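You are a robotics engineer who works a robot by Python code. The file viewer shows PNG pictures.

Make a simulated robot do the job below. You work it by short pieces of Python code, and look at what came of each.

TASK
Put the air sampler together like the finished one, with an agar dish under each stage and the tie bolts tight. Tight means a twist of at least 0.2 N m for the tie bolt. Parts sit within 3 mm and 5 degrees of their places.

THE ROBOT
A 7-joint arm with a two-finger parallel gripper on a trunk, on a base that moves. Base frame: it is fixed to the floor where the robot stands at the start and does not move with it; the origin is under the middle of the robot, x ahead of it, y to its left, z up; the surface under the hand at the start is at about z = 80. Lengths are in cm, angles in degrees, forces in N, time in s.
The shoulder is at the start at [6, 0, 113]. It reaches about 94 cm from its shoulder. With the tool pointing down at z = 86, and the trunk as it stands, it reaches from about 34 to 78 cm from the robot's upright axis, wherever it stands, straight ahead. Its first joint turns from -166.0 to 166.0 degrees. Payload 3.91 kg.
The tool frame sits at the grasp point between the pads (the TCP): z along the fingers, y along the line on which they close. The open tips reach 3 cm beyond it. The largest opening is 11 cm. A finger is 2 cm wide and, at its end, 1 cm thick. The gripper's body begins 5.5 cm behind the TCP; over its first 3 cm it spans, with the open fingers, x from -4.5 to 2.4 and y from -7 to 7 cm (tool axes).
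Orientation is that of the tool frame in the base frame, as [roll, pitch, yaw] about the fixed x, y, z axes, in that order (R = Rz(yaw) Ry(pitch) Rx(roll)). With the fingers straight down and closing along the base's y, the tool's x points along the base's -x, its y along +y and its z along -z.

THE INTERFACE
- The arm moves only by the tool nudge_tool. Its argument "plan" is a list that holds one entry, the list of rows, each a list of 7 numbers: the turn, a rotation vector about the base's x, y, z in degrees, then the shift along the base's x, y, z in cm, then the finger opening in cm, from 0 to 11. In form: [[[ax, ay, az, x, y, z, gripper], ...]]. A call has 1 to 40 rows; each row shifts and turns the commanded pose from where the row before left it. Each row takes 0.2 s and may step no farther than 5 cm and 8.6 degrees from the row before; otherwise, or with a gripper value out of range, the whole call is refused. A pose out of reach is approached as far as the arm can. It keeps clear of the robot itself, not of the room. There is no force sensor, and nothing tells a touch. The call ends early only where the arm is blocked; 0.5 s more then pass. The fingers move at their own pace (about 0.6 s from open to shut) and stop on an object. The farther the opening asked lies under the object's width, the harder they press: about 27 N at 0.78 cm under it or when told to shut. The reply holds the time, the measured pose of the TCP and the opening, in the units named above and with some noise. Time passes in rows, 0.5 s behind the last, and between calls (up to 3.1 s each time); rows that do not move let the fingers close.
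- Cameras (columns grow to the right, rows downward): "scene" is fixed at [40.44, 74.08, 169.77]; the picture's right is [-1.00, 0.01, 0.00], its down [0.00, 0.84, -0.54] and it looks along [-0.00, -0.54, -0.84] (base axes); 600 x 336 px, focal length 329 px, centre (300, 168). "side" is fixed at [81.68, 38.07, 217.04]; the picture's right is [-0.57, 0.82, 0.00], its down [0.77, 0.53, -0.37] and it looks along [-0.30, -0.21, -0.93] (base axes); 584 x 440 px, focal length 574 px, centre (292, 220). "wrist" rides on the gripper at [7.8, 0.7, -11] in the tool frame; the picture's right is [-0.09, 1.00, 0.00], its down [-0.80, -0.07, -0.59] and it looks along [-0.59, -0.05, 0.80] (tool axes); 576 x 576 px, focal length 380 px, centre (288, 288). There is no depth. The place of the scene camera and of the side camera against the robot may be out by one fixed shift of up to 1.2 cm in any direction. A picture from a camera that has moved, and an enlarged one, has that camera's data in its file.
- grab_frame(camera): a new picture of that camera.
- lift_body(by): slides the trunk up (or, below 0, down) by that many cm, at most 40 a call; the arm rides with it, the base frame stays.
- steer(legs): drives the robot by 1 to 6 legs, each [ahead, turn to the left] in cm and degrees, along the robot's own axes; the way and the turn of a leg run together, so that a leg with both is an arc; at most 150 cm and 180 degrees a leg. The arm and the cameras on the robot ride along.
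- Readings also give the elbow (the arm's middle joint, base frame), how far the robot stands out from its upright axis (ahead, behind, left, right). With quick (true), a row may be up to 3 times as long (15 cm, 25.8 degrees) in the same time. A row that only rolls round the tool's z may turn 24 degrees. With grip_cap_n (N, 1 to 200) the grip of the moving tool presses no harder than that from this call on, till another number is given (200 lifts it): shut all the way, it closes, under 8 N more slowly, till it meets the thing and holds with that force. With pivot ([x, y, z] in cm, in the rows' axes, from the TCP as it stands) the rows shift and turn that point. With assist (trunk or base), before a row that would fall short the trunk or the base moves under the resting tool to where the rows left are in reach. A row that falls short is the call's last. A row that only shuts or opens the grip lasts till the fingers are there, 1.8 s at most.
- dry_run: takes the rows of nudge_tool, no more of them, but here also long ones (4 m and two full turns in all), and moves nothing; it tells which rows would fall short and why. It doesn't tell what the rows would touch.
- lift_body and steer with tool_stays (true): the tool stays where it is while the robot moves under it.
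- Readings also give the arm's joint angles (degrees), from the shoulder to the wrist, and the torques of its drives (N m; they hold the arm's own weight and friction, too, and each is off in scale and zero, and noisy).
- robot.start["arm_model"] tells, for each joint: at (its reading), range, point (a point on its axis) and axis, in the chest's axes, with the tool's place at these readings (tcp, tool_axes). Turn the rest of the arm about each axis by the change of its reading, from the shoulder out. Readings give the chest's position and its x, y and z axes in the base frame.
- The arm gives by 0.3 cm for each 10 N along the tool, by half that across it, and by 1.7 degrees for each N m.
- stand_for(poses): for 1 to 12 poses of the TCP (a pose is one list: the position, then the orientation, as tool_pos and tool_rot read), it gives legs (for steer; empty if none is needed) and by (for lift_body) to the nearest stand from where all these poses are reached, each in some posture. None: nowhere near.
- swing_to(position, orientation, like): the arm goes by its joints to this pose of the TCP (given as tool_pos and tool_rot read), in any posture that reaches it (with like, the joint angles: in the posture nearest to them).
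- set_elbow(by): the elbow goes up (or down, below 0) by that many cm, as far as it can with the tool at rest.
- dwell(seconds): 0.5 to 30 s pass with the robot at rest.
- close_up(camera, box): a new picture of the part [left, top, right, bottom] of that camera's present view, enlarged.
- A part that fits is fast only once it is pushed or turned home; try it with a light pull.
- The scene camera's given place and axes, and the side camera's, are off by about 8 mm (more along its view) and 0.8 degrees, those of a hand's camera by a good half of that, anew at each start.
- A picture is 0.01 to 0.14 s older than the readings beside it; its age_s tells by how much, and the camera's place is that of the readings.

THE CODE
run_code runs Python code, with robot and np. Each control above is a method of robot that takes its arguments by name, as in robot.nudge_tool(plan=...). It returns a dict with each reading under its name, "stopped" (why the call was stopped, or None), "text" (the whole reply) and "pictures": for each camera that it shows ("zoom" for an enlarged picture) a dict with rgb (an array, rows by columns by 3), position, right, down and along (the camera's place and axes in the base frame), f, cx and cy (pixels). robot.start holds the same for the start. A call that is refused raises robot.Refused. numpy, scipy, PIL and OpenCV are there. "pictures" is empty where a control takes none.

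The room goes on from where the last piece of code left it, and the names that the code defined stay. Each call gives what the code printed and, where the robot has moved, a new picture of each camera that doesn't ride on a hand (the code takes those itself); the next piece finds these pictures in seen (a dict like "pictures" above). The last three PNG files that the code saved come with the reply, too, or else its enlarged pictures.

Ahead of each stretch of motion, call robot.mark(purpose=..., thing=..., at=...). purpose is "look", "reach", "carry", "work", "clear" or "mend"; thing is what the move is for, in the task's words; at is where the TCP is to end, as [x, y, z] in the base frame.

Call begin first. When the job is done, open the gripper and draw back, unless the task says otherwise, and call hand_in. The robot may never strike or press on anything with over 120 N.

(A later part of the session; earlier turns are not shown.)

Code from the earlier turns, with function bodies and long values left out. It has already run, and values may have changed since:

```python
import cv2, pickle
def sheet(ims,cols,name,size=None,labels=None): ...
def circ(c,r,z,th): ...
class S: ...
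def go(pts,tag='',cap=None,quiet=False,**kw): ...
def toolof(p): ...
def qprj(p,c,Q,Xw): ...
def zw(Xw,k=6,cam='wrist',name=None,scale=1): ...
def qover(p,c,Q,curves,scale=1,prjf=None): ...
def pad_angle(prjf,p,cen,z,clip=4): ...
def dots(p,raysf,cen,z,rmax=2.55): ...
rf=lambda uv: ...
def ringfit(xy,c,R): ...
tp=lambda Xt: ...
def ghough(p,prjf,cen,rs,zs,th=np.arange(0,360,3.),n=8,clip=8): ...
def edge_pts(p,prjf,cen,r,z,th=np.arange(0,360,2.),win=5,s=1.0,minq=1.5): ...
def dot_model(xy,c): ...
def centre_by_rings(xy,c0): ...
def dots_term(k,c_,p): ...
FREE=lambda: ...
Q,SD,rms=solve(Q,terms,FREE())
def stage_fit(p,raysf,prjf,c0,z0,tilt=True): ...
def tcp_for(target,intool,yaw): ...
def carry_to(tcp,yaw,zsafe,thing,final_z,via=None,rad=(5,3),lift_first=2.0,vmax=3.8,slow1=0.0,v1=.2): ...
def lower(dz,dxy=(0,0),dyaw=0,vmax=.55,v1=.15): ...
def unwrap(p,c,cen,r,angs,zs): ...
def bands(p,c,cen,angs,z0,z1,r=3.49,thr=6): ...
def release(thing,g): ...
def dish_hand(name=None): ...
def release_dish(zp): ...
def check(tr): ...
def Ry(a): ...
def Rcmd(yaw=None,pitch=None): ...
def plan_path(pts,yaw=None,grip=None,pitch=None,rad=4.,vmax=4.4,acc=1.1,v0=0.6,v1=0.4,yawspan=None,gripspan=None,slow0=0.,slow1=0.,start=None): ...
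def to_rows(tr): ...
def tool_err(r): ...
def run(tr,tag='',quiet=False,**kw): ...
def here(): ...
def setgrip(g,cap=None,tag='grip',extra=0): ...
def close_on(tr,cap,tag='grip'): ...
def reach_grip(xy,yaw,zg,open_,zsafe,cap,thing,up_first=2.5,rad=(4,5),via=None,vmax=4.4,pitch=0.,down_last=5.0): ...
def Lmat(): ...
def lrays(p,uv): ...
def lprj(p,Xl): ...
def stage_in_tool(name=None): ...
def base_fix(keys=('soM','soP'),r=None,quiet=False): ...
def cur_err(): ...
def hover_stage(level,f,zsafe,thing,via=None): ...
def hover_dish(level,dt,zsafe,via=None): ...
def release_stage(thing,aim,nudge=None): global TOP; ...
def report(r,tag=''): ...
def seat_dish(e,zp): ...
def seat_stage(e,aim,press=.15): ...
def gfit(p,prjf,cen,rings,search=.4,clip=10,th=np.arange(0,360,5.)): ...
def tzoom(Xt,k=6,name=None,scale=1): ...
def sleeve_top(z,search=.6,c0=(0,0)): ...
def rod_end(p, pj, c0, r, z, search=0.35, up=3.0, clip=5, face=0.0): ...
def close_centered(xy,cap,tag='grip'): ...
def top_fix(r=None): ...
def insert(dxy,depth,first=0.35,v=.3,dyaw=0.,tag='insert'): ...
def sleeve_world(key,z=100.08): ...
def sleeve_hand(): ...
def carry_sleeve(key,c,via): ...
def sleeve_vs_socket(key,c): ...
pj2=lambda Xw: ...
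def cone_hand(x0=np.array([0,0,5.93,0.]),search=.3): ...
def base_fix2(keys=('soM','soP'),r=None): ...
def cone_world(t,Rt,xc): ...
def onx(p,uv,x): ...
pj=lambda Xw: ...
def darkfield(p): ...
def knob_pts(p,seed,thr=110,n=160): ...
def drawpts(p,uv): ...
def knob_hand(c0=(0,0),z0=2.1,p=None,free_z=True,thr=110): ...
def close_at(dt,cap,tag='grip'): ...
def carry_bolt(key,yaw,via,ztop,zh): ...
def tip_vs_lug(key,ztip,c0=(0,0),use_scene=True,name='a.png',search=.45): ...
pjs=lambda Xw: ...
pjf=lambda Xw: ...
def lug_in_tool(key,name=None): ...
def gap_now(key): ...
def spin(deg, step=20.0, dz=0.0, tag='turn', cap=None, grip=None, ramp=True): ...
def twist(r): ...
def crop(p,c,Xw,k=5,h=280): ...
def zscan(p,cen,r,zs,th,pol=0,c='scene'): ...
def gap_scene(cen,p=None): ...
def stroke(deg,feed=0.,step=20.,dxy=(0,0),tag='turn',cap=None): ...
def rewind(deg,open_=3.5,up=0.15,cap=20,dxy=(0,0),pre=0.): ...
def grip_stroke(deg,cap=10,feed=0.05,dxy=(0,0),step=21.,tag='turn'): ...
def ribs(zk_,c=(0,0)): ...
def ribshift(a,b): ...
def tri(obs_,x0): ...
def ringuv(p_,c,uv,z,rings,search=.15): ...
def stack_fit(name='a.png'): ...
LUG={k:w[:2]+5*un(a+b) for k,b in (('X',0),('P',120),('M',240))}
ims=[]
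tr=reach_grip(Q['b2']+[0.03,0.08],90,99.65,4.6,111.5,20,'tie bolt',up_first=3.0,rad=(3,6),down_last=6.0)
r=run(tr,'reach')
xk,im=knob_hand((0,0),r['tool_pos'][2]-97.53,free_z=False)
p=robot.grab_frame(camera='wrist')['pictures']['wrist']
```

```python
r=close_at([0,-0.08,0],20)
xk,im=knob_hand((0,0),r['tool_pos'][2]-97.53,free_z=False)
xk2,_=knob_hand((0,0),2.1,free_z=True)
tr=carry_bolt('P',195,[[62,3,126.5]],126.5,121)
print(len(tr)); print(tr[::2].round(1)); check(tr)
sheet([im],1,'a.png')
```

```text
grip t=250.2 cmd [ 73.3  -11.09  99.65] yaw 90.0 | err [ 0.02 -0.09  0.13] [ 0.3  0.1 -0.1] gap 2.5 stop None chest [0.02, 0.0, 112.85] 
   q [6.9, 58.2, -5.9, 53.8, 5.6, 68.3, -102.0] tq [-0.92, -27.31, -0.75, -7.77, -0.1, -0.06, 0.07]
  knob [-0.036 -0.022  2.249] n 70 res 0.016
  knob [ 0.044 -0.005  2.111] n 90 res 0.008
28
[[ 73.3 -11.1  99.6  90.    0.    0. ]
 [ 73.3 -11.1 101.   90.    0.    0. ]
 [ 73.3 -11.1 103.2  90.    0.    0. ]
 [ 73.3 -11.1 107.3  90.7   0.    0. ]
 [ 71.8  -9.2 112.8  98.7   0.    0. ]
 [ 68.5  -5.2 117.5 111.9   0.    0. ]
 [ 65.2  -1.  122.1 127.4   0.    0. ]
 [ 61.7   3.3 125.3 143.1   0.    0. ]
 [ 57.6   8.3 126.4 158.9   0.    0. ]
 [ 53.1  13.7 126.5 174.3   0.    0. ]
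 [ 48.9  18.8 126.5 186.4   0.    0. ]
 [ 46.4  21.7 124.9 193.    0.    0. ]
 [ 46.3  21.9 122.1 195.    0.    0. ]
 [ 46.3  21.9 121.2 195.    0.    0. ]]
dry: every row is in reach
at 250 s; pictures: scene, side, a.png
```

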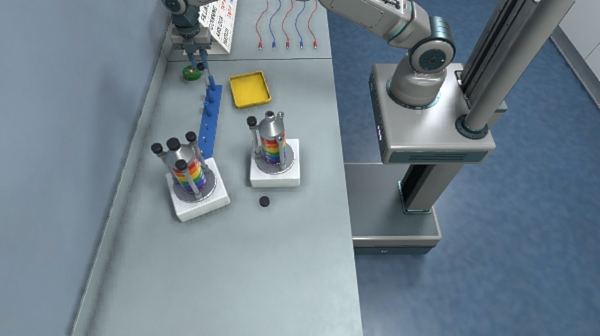

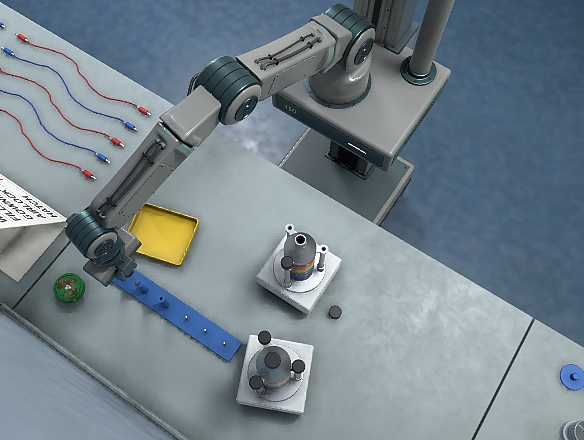

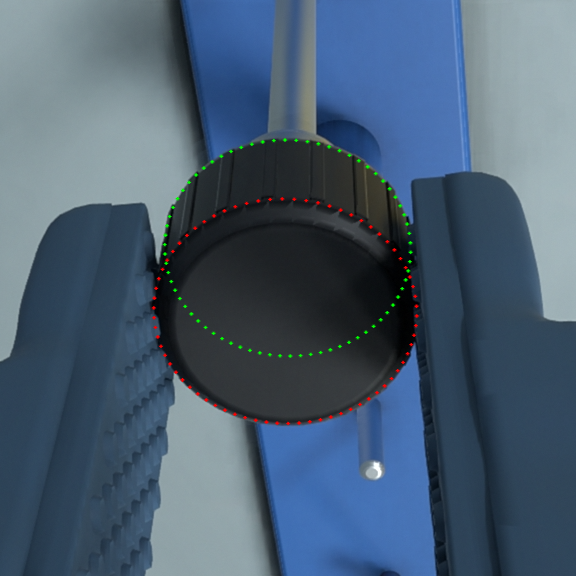

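```python
print([ (j['range']) for j in robot.start['arm_model']['joints']] if 'joints' in robot.start['arm_model'] else robot.start['arm_model'])
xk=xk2
tr=carry_bolt('P',190,[[62,3,126.8]],126.8,121)
r=run(tr,'carry')
d=tip_vs_lug('P',17.75,c0=(0.04,0),search=.3)
```

```text
{'at': [-13.29, 2.08, 6.34, 124.61, -0.29, 53.33, 19.79], 'range': [[-164.0, 164.0], [-84.0, 118.0], [-147.0, 147.0], [2.0, 147.0], [-164.0, 164.0], [-115.0, 115.0], [-172.0, 172.0]], 'point': [[6.0, -0.01, -15.99], [6.0, -0.01, 0.01], [6.4, 0.08, 11.4], [10.89, 1.57, 37.85], [21.48, 5.36, 34.19], [39.44, 11.82, 19.98], [39.44, 11.82, 12.98]], 'axis': [[0.0, 0.0001, -1.0], [-0.2298, 0.9732, 0.0001], [0.0352, 0.0082, 0.9993], [-0.3358, 0.9419, 0.0041], [0.7547, 0.2717, -0.5971], [-0.3386, 0.9409, 0.0001], [0.0001, 0.0001, -1.0]], 'slides': [False, False, False, False, False, False, False], 'tcp': [39.44, 11.83, -0.52], 'tool_axes': [[-1.0, -0.0001, -0.0001], [-0.0001, 1.0, 0.0001], [0.0001, 0.0001, -1.0]]}
carry t=255.8 cmd [ 46.19  21.84 121.  ] yaw 190.0 | err [-0.3  -0.23 -0.06] [-0.18 -0.13 -0.1 ] gap 2.5 stop None chest [0.02, 0.01, 112.85] 
   q [-10.2, 12.1, 21.7, 98.0, -5.0, 70.8, -156.8] tq [-0.89, -13.56, 0.94, -8.12, -0.09, -0.05, 0.06]
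  wrist: lug [ 0.169 -0.061] 0.84 tip [-0.091 -0.044] 0.94 to go [ 0.26   0.054 -2.393]
  scene: lug shift [-0.019 -0.019] 0.79 tip score 0.68 -> to go [ 0.4    0.064 -1.928] res [-3.1  1.7  0.3  0.9] tip in tool [-0.232 -0.06  18.215]
at 256 s; pictures: scene, side, a.png
```

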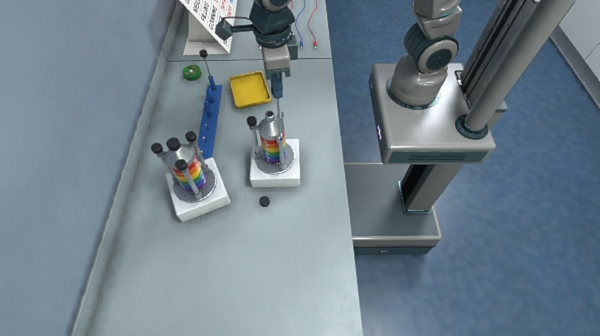

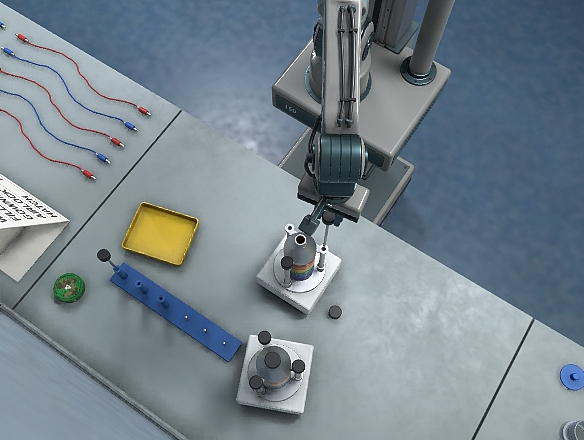

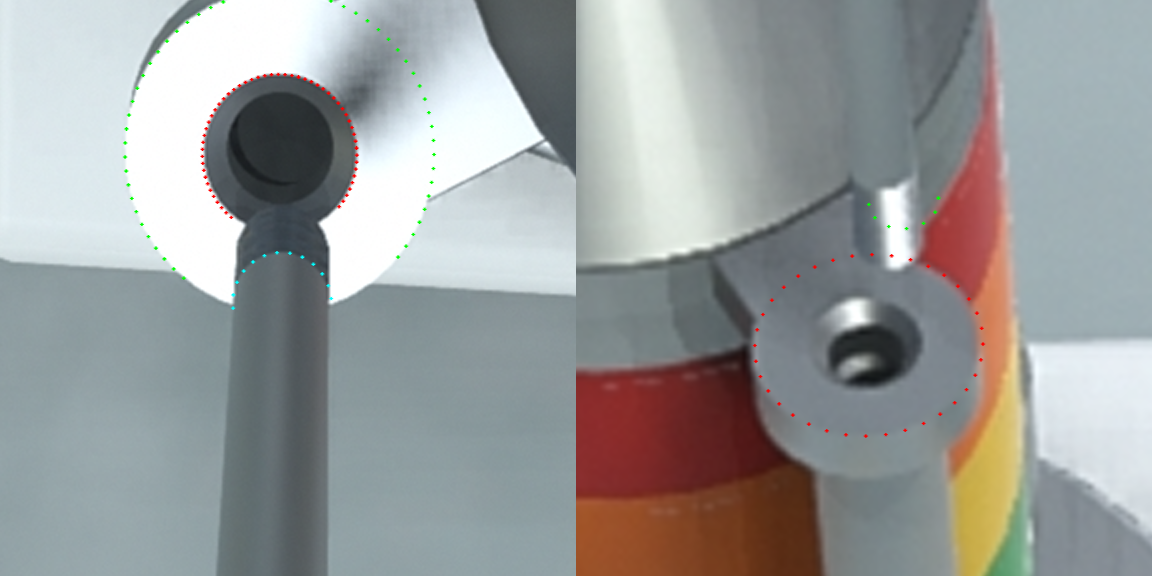

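```python
r=lower(0.75,(0.26,0.055))
d=tip_vs_lug('P',17.75,c0=(-0.09,-0.04),search=.15)
```

```text
t=256.9 cmd [ 46.45  21.9  120.25] yaw 190.0 | err [-0.01 -0.2  -0.03] [-0.18 -0.13 -0.1 ] gap 2.5 stop None chest [0.02, 0.01, 112.85] 
   q [-10.2, 12.9, 21.6, 98.0, -5.3, 70.0, -156.8] tq [-0.87, -13.64, 0.87, -8.06, -0.09, -0.08, 0.05]
  wrist: lug [-0.264 -0.075] 0.83 tip [-0.091 -0.052] 0.93 to go [-0.169 -0.012 -1.713]
  scene: lug shift [-0.041 -0.026] 0.72 tip score 0.72 -> to go [-0.142 -0.013 -1.604] res [ 1.3 -0.7 -0.1 -0.4] tip in tool [-0.118 -0.058 17.859]
at 257 s; pictures: scene, side, a.png
```

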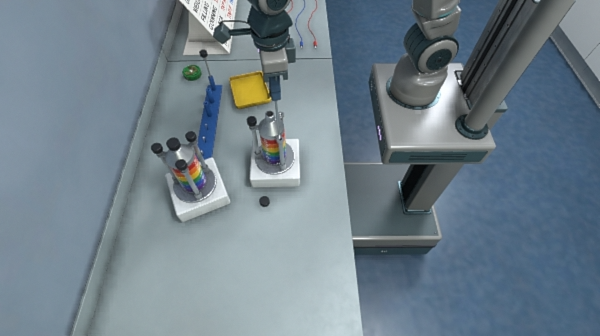

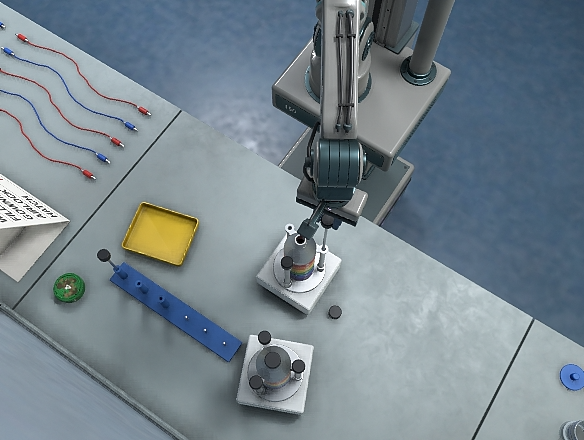

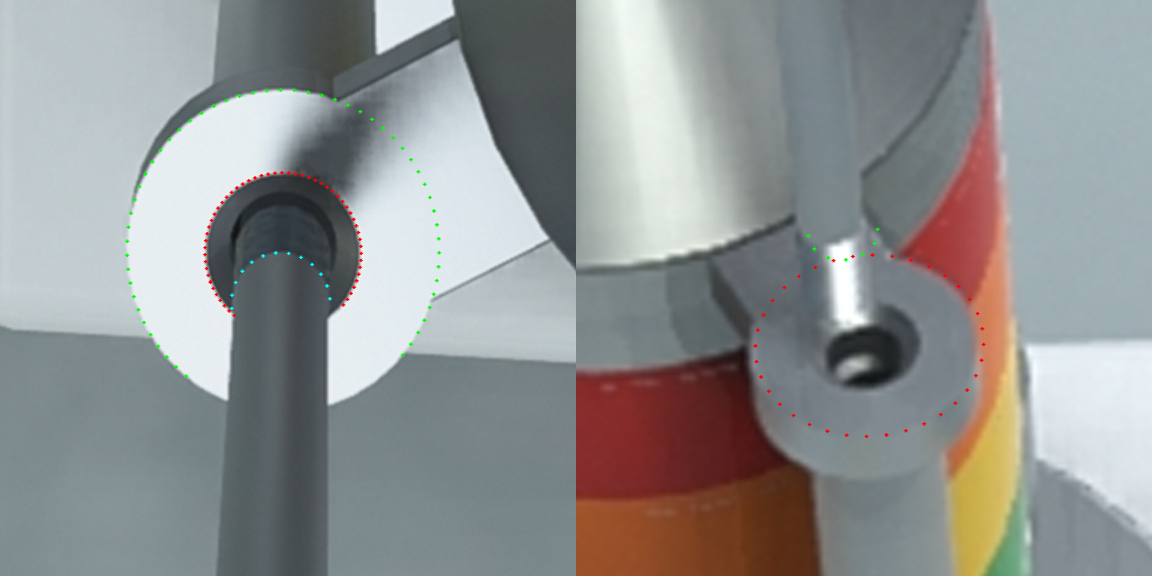

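```python
r=insert((-0.12,-0.01),2.1)
pt=tzoom([0,0,17],5); ps=zw(np.r_[LUG['P'],101],6,'scene')
lt,im=lug_in_tool('P'); xk,im2=knob_hand((0,0),2.1,free_z=True)
sheet([pt['rgb'],ps['rgb'],im,im2],2,'a.png')
```

```text
insert t=258.8 cmd [ 46.33  21.89 118.15] yaw 190.0 | err [ 0.08 -0.17  0.06] [-0.18 -0.13 -0.1 ] gap 2.5 stop None chest [0.03, 0.03, 112.86] 
   q [-12.3, 13.6, 19.0, 100.6, -5.0, 66.6, -157.1] tq [-0.27, -14.3, 0.85, -7.88, -0.06, -0.09, 0.01]
  lug in tool [-0.19  -0.096] 17.43 0.71 by reading [-0.248 -0.147]
  knob [ 0.042 -0.003  2.103] n 145 res 0.007
at 259 s; pictures: scene, side, a.png
```

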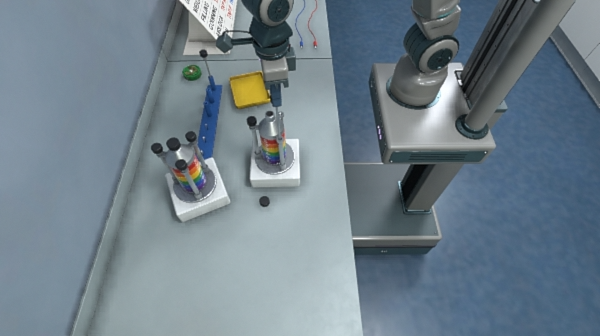

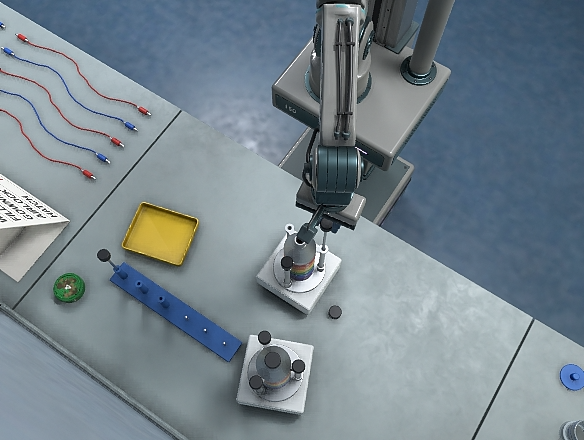

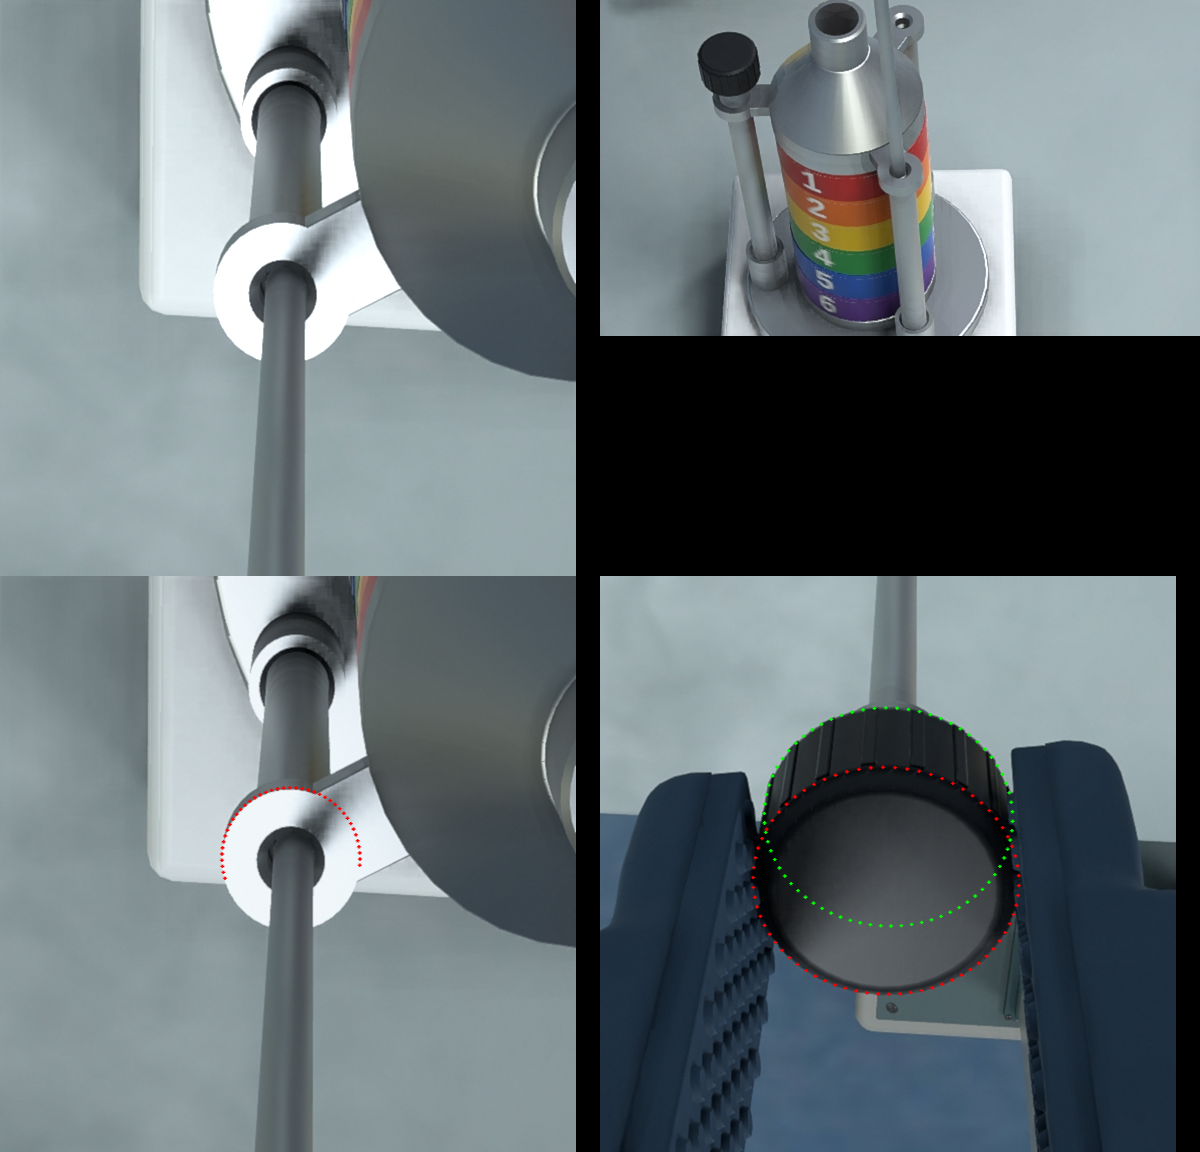

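```python
r=go([[S.pos[0]-0.17,S.pos[1]+0.02,107.0]],vmax=1.3,acc=.2,v0=.4,v1=.2,tag='slide')
lt,im=lug_in_tool('P'); xk,im2=knob_hand((0,0),2.1,free_z=True)
ps=zw(np.r_[LUG['P'],101],6,'scene')
sheet([im,im2,ps['rgb']],2,'a.png')
```

```text
slide t=261.8 cmd [ 46.16  21.91 107.  ] yaw 190.0 | err [-0.15 -0.07  0.  ] [-0.26 -0.25 -0.1 ] gap 2.5 stop None chest [0.04, 0.03, 112.86] 
   q [-13.4, 20.9, 18.5, 110.7, -8.9, 49.7, -153.4] tq [-0.18, -15.5, 1.51, -7.11, 0.09, 0.06, -0.01]
  lug in tool [0.053 0.025] 6.2 0.61 by reading [0.134 0.068]
  knob [ 0.048 -0.001  2.096] n 122 res 0.008
at 262 s; pictures: scene, side, a.png
```

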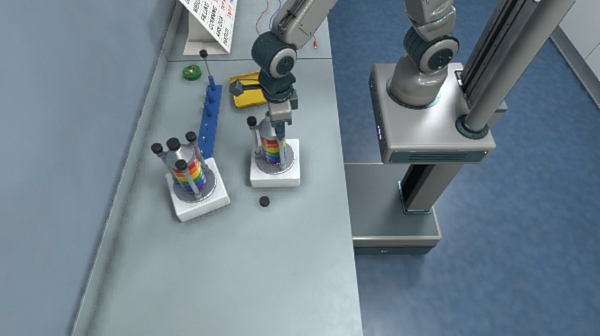

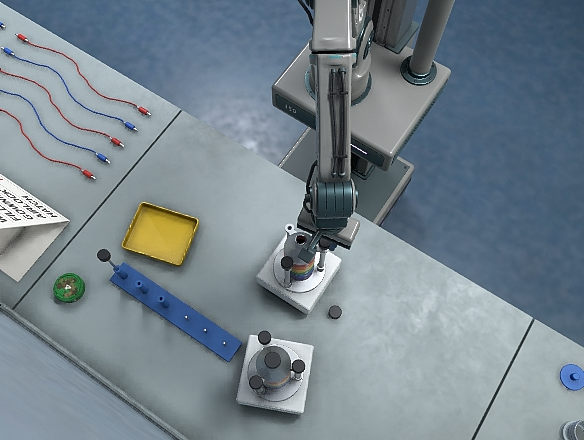

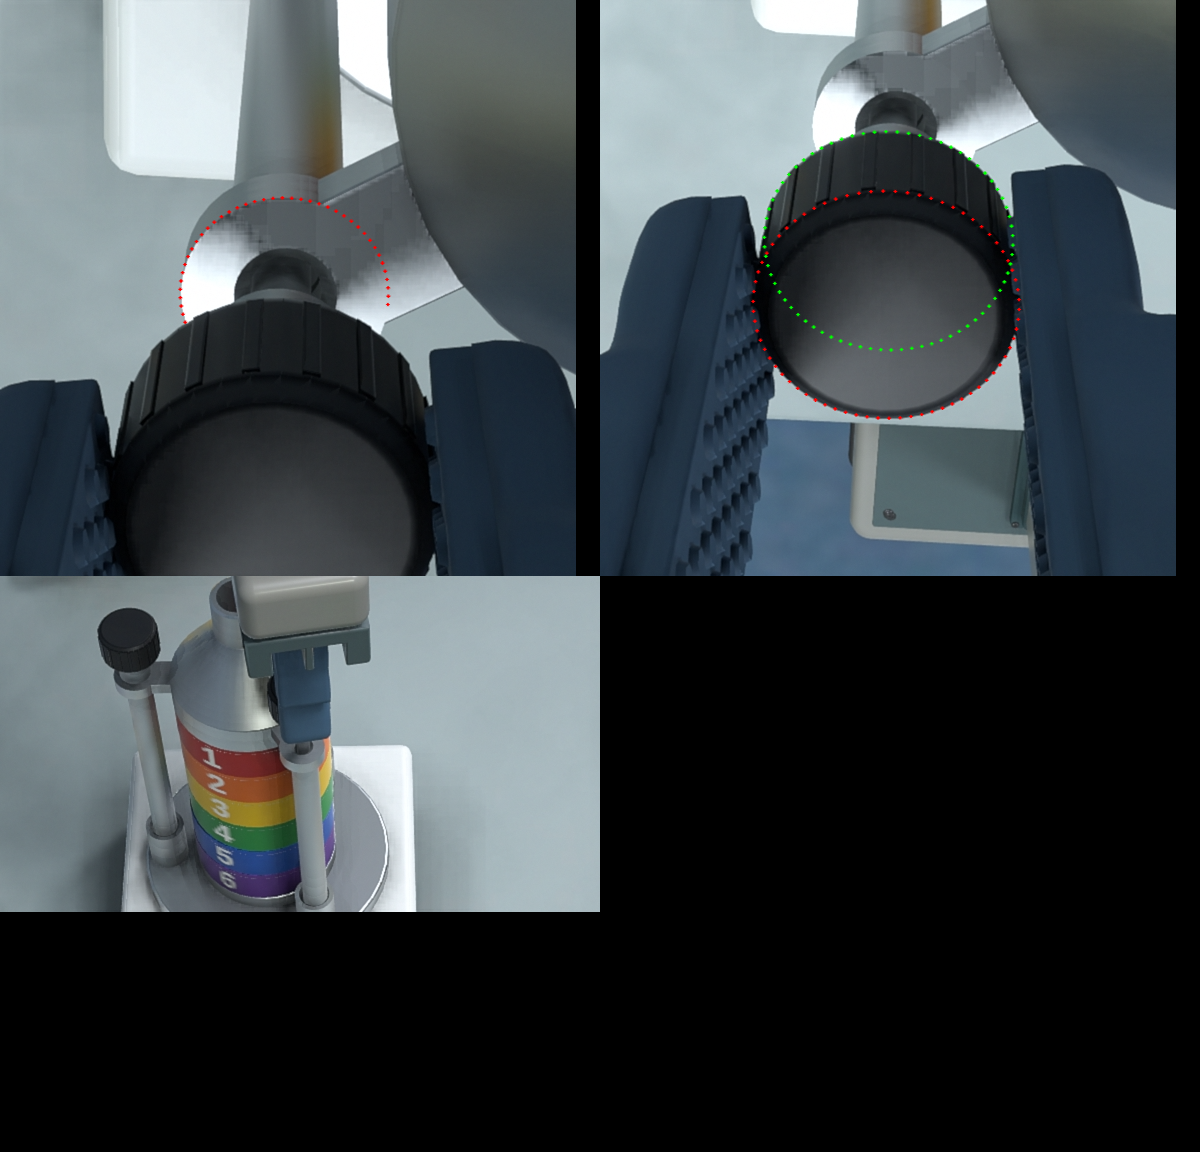

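```python
r=lower(1.05,(0.03,0.0),vmax=.35,v1=.12)
lt,im=lug_in_tool('P'); xk,im2=knob_hand((0,0),2.1,free_z=True)
sheet([im,im2],2,'a.png')
```

```text
t=262.8 cmd [ 46.19  21.91 105.95] yaw 190.0 | err [-0.06 -0.23  0.17] [-0.28 -0.15 -0.2 ] gap 2.52 stop None chest [0.02, -0.01, 112.87] 
   q [-13.5, 21.8, 18.3, 111.1, -9.4, 48.5, -153.0] tq [-0.87, -13.77, 1.62, -6.36, 0.2, -0.41, -0.04]
  lug in tool [ 0.017 -0.072] 5.33 0.54 by reading [ 0.056 -0.106]
  knob [0.056 0.    2.114] n 96 res 0.008
at 263 s; pictures: scene, side, a.png
```

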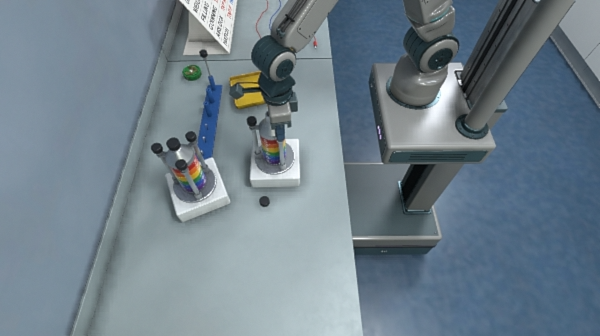

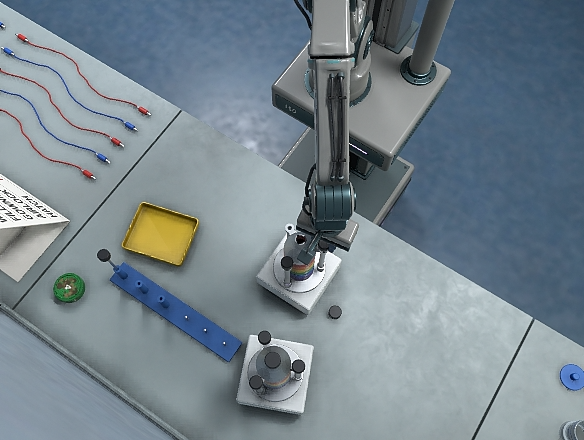

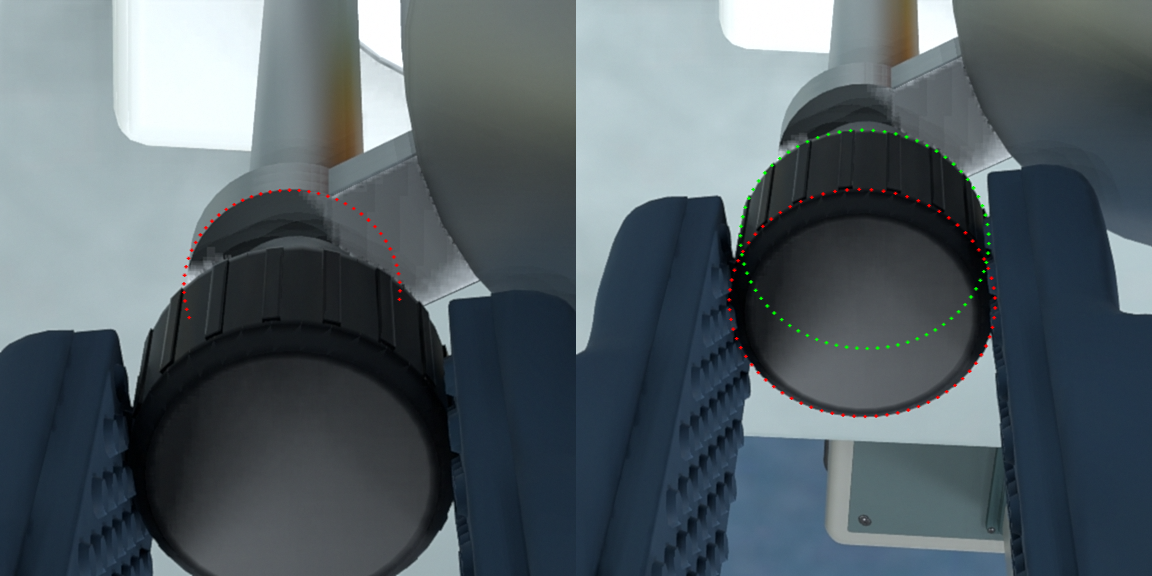

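```python
robot.mark(purpose='work',thing='tie bolt',at=[46.19,21.95,105.85])
r=stroke(310,feed=0.12,dxy=(0,0.05),step=21.)
TURN={'P':310}
lt,im=lug_in_tool('P'); xk,im2=knob_hand((0,0),2.1,free_z=True)
ps=zw(np.r_[LUG['P'],101],6,'scene')
sheet([im,im2,ps['rgb']],2,'a.png')
```

```text
turn t=266.6 cmd [ 46.19  21.96 105.83] yaw -120.0 | err [-0.1  -0.33  0.14] [ 0.01  0.22 -0.  ] gap 2.47 stop None chest [-0.02, -0.03, 113.04] 
   q [-67.2, 28.9, -49.4, 110.9, 27.5, 52.8, 124.2] tq [-2.27, -13.95, -1.92, -7.81, 0.94, -0.54, 0.02]
   twist: tq7 0.02  yaw lag -0.00  z 105.97
  lug in tool [0.312 0.027] 5.21 0.67 by reading [0.174 0.028]
  knob [0.063 0.002 2.099] n 111 res 0.009
at 267 s; pictures: scene, side, a.png
```

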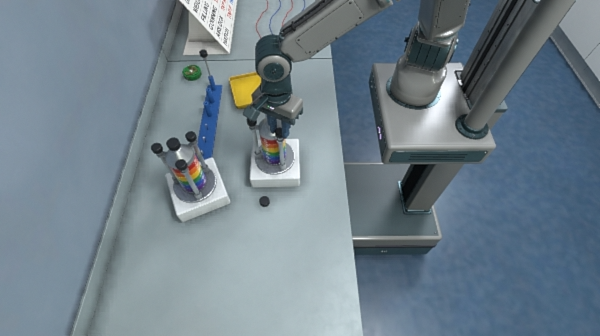

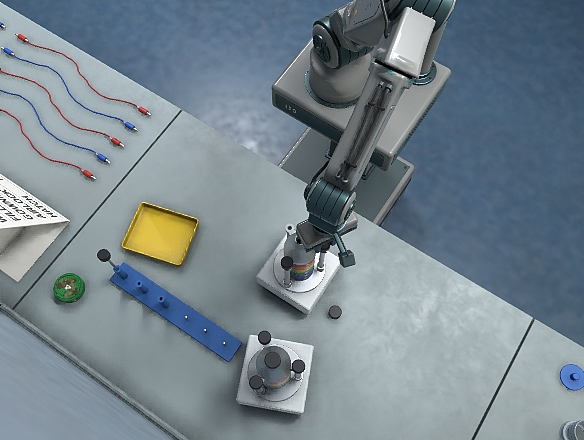

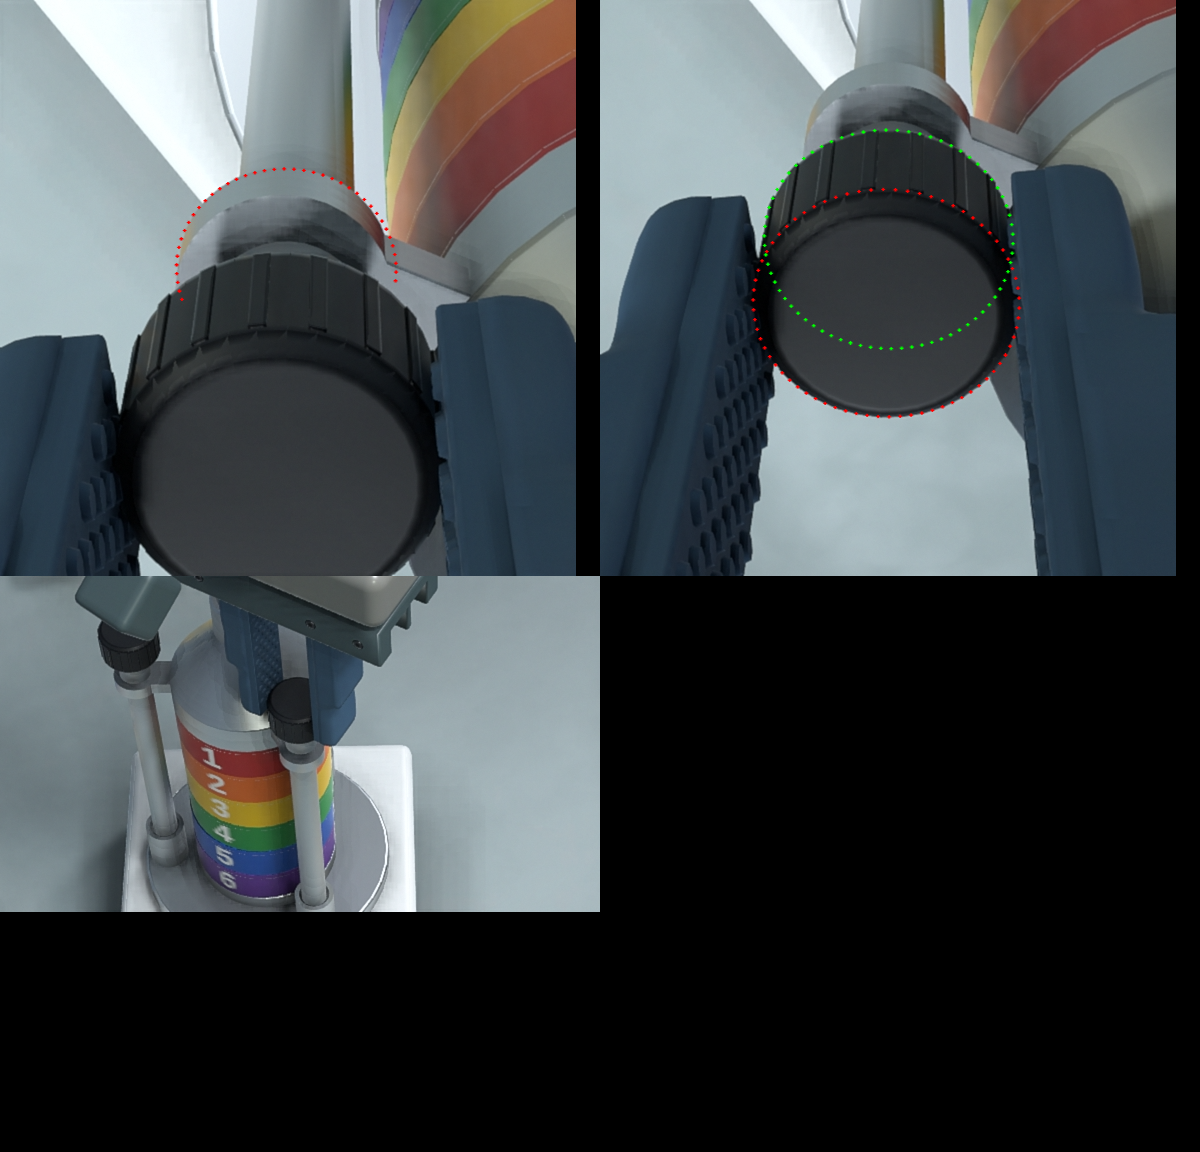

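```python
def rewind2(yaw_to,z_to,dxy=(0,0),up=0.7,open_=3.6):
    a=here(); deg=yaw_to-a[3]; rows=[a]
    b=a.copy(); b[4]=open_-.25; rows.append(b)
    b=b.copy(); b[2]+=up; b[3]+=5; b[4]=open_; rows.append(b)
    mid=deg-5-7
    n=int(np.ceil(mid/23.5)); st=np.ones(n+1); st[0]=.6; st[-1]=.6; st=st/st.sum()*mid
    for s_ in st: b=rows[-1].copy(); b[3]+=s_; rows.append(b)
    b=rows[-1].copy(); b[3]+=7; b[2]=z_to; b[:2]+=dxy; b[4]=open_-.0; rows.append(b)
    return np.array(rows)
def look_knob(ztop,name='a.png',key=None):
    r=S.last; z0=0.5*(r['tool_pos'][2]+toolof(robot.grab_frame(camera='wrist')['pictures']['wrist'])[0][2])-ztop
    x,im=knob_hand((0,0),z0,free_z=True); d=Rcmd()@np.r_[x[:2],0]; print('   knob to go',d[:2].round(3),'knob top z',round(r['tool_pos'][2]-x[2],2))
    ims=[im]
    if key: ims.append(zw(np.r_[LUG[key],101],6,'scene')['rgb'])
    sheet(ims,2,name); return x,d[:2]
robot.mark(purpose='work',thing='tie bolt',at=[46.19,21.92,105.85])
tr=rewind2(185,105.85,dxy=(0.03,-0.04)); print(len(tr)); 
r=run(tr,'rewind')
xk,dk=look_knob(103.9,key='P')
```

```text
18
rewind t=270.8 cmd [ 46.22  21.92 105.85] yaw 185.0 | err [-0.08 -0.29  0.09] [-0.09 -0.11 -0.  ] gap 3.61 stop None chest [0.02, 0.01, 113.05] 
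   q [-16.3, 21.5, 14.6, 111.1, -7.3, 48.2, -150.1] tq [-0.43, -16.33, 0.86, -6.37, 0.05, 0.01, 0.05]
  knob [-0.015 -0.024  2.067] n 334 res 0.008
   knob to go [-0.017  0.023] knob top z 103.87
at 271 s; pictures: scene, side, a.png
```

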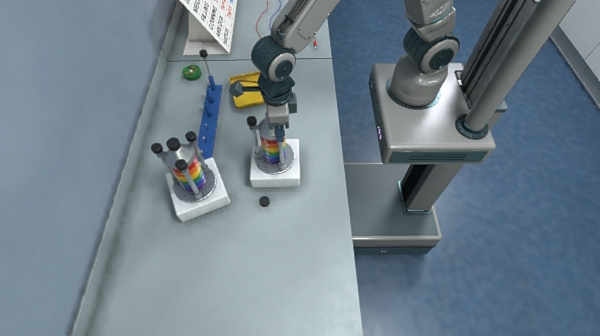

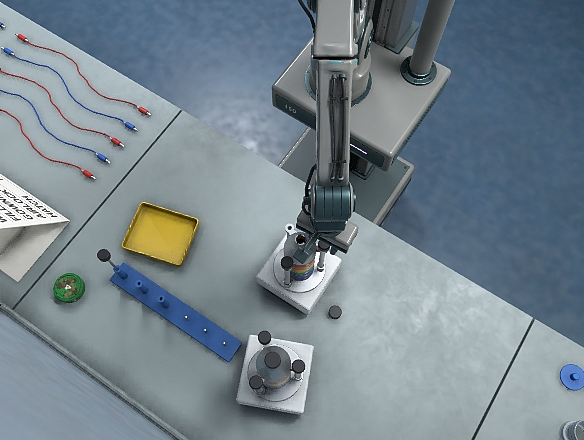

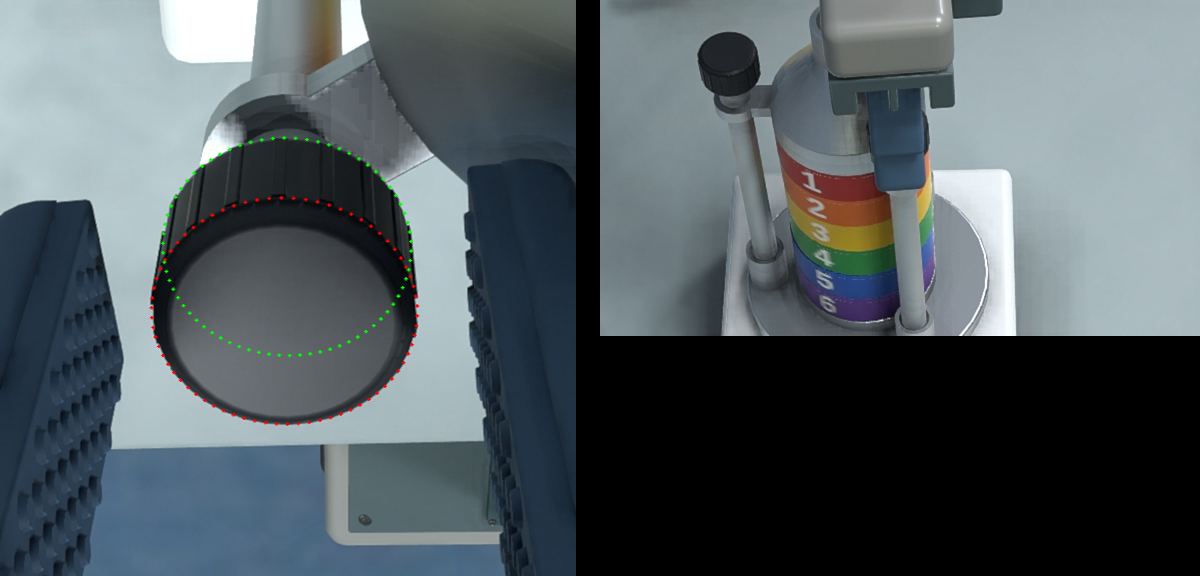

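```python
r=grip_stroke(305,cap=12,feed=0.08,dxy=(0,0.0)); TURN['P']+=305
x_,im=knob_hand((0,0),2.1,free_z=True)
tr=rewind2(185,105.8,dxy=(0,0.02)); r=run(tr,'rewind')
xk,dk=look_knob(103.8,key='P')
```

```text
turn t=275.5 cmd [ 46.22  21.92 105.77] yaw -120.0 | err [-0.22 -0.27  0.13] [ 0.22 -0.01 -0.1 ] gap 2.51 stop None chest [0.03, 0.02, 113.09] 
   q [-68.3, 29.5, -50.8, 111.3, 28.9, 52.6, 123.0] tq [-1.14, -14.57, -3.61, -6.7, 0.18, 0.02, 0.05]
   twist: tq7 0.05  yaw lag -0.10  z 105.90
  knob [0.626 0.097 1.174] n 91 res 0.016
rewind t=279.6 cmd [ 46.22  21.94 105.8 ] yaw 185.0 | err [-0.13 -0.2   0.12] [-0.  -0.   0.1] gap 3.63 stop None chest [0.05, -0.02, 113.02] 
   q [-17.1, 21.4, 13.8, 111.3, -6.7, 48.1, -150.6] tq [-0.67, -16.19, 0.47, -6.51, -0.1, 0.01, 0.04]
  knob [0.088 0.063 2.098] n 285 res 0.009
   knob to go [ 0.093 -0.055] knob top z 103.82
at 280 s; pictures: scene, side, a.png
```

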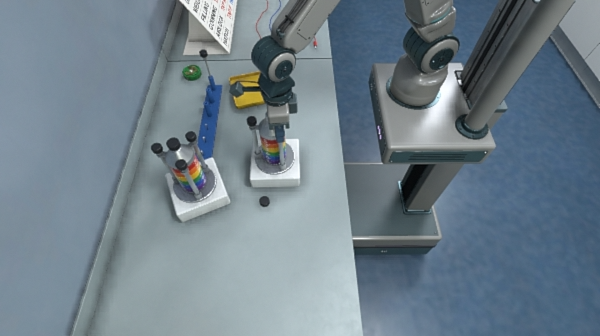

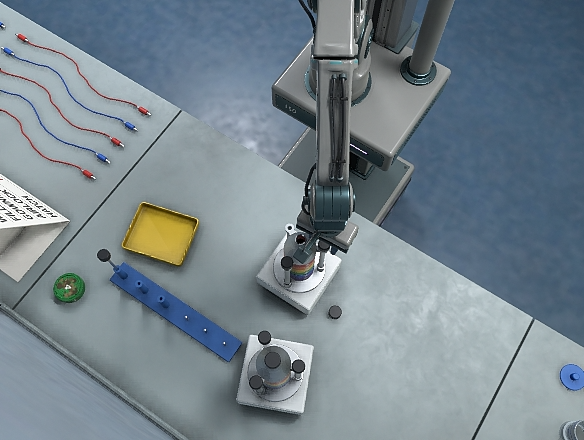

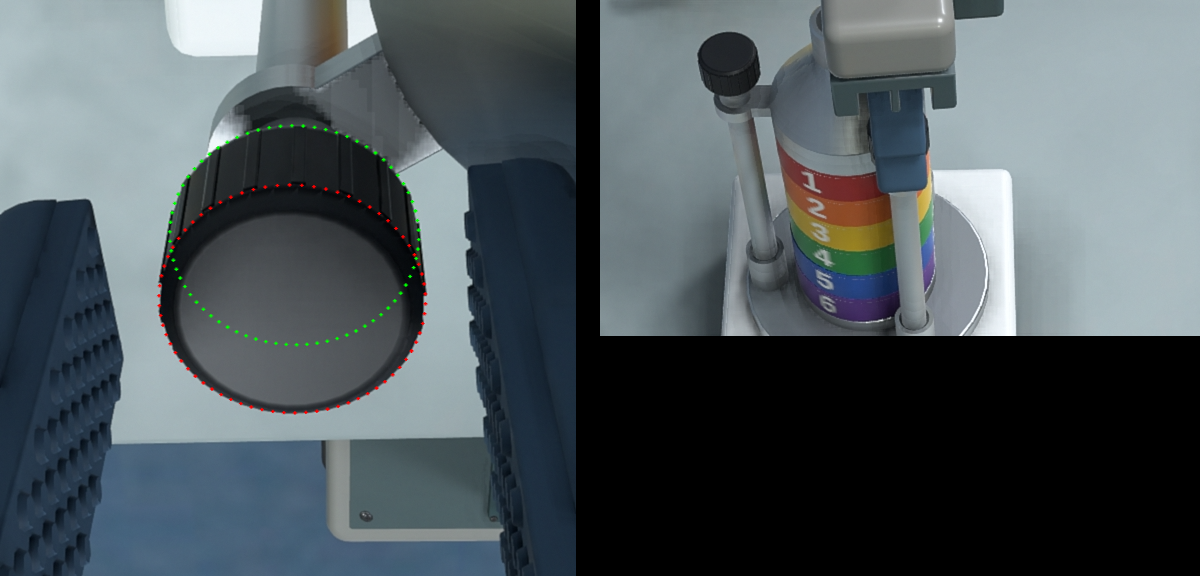

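```python
r=grip_stroke(305,cap=12,feed=0.08,dxy=(0.07,-0.03)); TURN['P']+=305
tr=rewind2(185,105.72,dxy=(0,0.0)); r=run(tr,'rewind')
xk,dk=look_knob(103.72,key='P')
```

```text
turn t=284.4 cmd [ 46.29  21.91 105.72] yaw -120.0 | err [-0.12 -0.1   0.06] [0.24 0.21 0.1 ] gap 2.5 stop None chest [0.02, -0.0, 112.97] 
   q [-69.5, 30.6, -52.9, 111.0, 30.6, 53.7, 121.3] tq [0.11, -14.47, -4.81, -6.57, -0.23, -0.33, 0.01]
   twist: tq7 0.01  yaw lag 0.10  z 105.78
rewind t=288.5 cmd [ 46.29  21.91 105.72] yaw 185.0 | err [-0.17 -0.07  0.07] [-0.1  -0.01  0.  ] gap 3.64 stop None chest [-0.04, 0.05, 112.96] 
   q [-17.8, 21.6, 13.2, 111.2, -6.7, 47.8, -150.4] tq [-0.98, -15.85, 0.66, -6.89, -0.07, -0.09, 0.05]
  knob [0.059 0.13  1.979] n 140 res 0.008
   knob to go [ 0.07  -0.124] knob top z 103.81
at 288 s; pictures: scene, side, a.png
```

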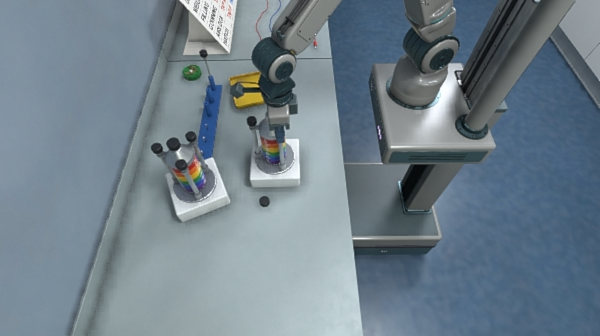

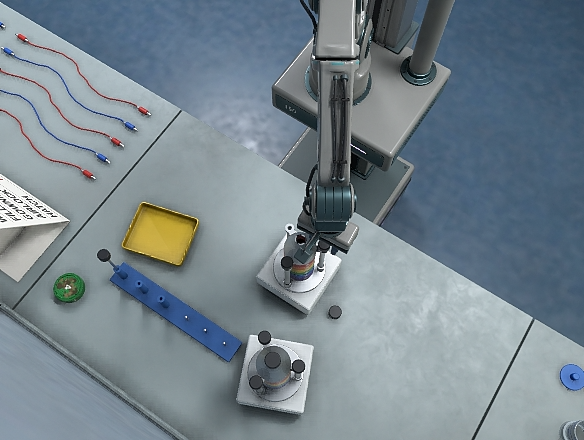

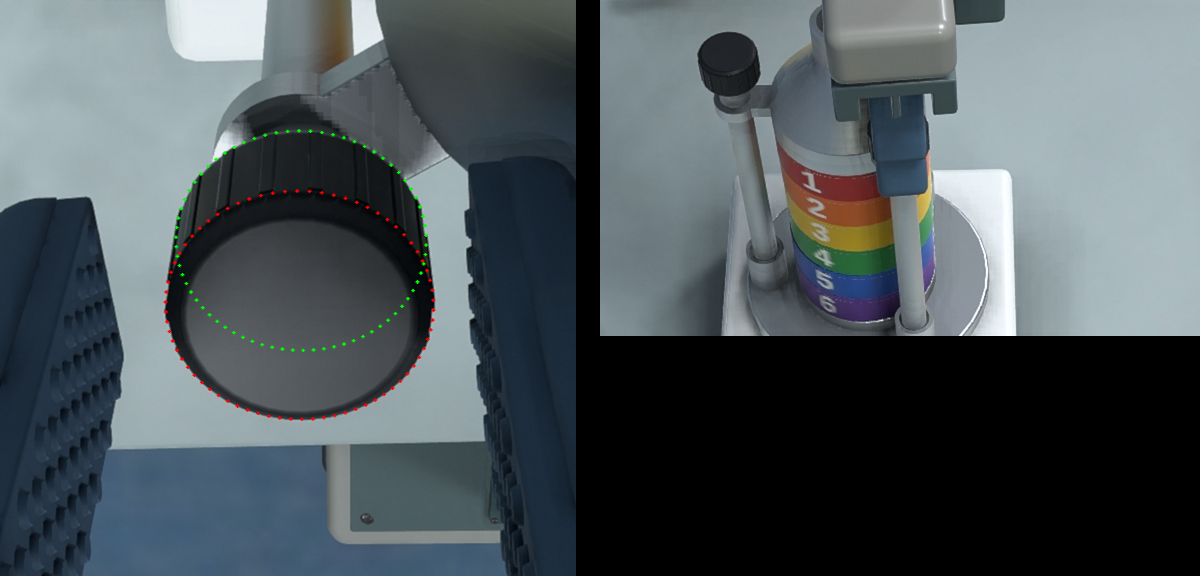

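```python
r=grip_stroke(275,cap=12,feed=0.07,dxy=(0.04,-0.08)); TURN['P']+=275
p=zw(np.r_[LUG['P'],102],6,'scene'); g=gap_scene(LUG['P'],p); g=gap_scene(LUG['X'],p)
pw=tzoom([0,0,3.5],4)
sheet([pw['rgb'],cv2.resize(p['rgb'],None,fx=2,fy=2,interpolation=cv2.INTER_CUBIC)[:576,150:850]],2,'a.png')
```

```text
turn t=292.9 cmd [ 46.33  21.83 105.65] yaw -90.0 | err [-0.23 -0.08  0.14] [-0.2  0.3  0.1] gap 2.48 stop None chest [-0.04, 0.09, 112.99] 
   q [-66.2, 28.8, -48.1, 111.1, 27.0, 52.3, 94.5] tq [0.19, -16.09, -4.78, -7.94, -0.22, -0.52, -0.01]
   twist: tq7 -0.01  yaw lag 0.10  z 105.79
  knob low (102.44, 16.4) lug top (100.86, 14.6) lug low (100.24, 6.9) diff 1.58
  knob low (102.4, 16.6) lug top (100.8, 19.8) lug low (100.16, 5.4) diff 1.60
at 293 s; pictures: scene, side, a.png
```

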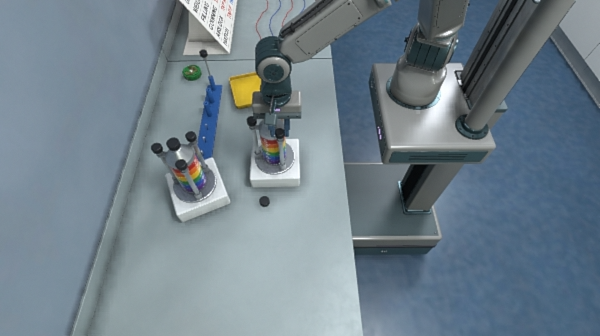

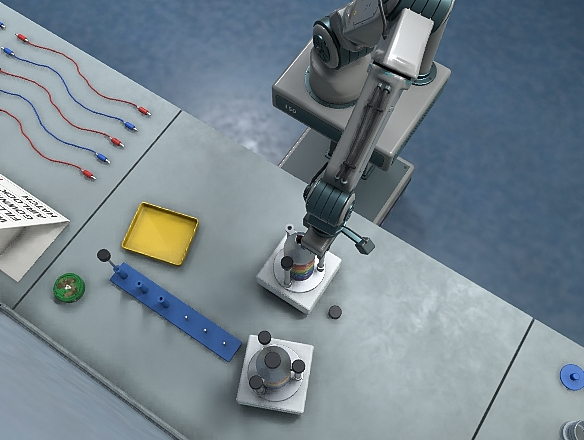

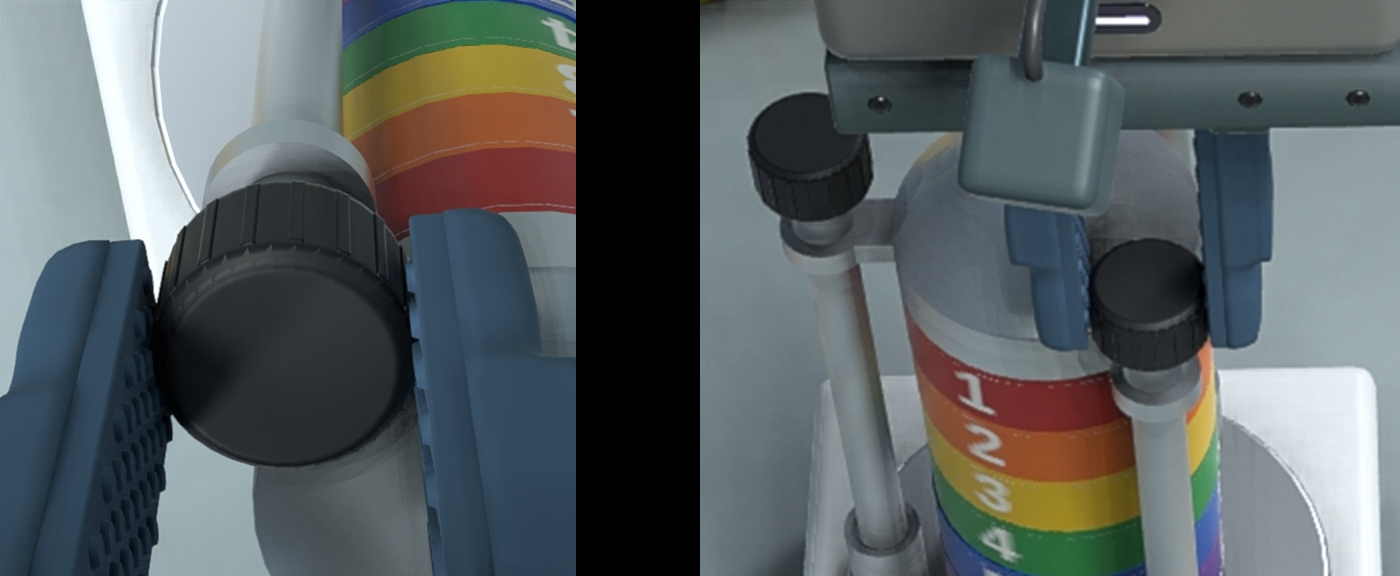

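```python
r=spin(30,step=15,ramp=False); twist(r); TURN['P']+=30
r=release('tie bolt',3.4)
tr=reach_grip(Q['b1']+[0.08,0.05],90,99.65,4.6,111.5,20,'tie bolt',up_first=4.0,rad=(3,6),down_last=6.0)
print(len(tr)); print(tr[::2].round(1)); check(tr)
```

```text
turn t=293.6 cmd [ 46.33  21.83 105.65] yaw -120.0 | err [-0.23 -0.09  0.14] [ 0.06  0.31 -0.1 ] gap 2.48 stop None chest [-0.04, 0.08, 113.0] 
   q [-70.6, 31.5, -54.6, 111.2, 32.0, 54.1, 120.3] tq [-0.01, -15.41, -5.59, -8.01, -0.17, -0.53, 0.08]
   twist: tq7 0.08  yaw lag -0.10  z 105.79
release t=294.2 cmd [ 46.33  21.83 105.65] yaw -120.0 | err [-0.04 -0.22  0.13] [ 0.02 -0.36 -0.2 ] gap 3.4 stop None chest [-0.02, 0.07, 113.0] 
   q [-70.9, 31.3, -54.9, 111.3, 31.9, 53.6, 120.4] tq [-0.53, -14.64, -3.64, -5.91, -0.09, -0.08, -0.03]
33
[[  46.3   21.8  105.6 -120.     3.4    0. ]
 [  46.4   21.8  109.  -120.     3.4    0. ]
 [  49.    18.   111.5 -106.5    3.5    0. ]
 [  51.5   14.2  111.5  -90.5    3.6    0. ]
 [  53.7   11.1  111.5  -74.5    3.7    0. ]
 [  55.7    8.2  111.5  -58.5    3.8    0. ]
 [  57.5    5.5  111.5  -42.5    3.8    0. ]
 [  59.3    2.9  111.5  -26.6    3.9    0. ]
 [  61.1    0.3  111.5  -10.6    4.     0. ]
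 [  62.9   -2.3  111.5    5.4    4.1    0. ]
 [  64.7   -5.   111.5   21.4    4.2    0. ]
 [  66.6   -7.7  111.5   37.4    4.3    0. ]
 [  68.7  -10.7  111.5   53.3    4.4    0. ]
 [  71.   -14.1  111.3   69.3    4.5    0. ]
 [  73.   -17.   107.6   85.3    4.6    0. ]
 [  73.4  -17.6  101.9   90.     4.6    0. ]
 [  73.4  -17.6   99.6   90.     4.6    0. ]]
dry: every row is in reach
at 294 s; pictures: scene, side
```

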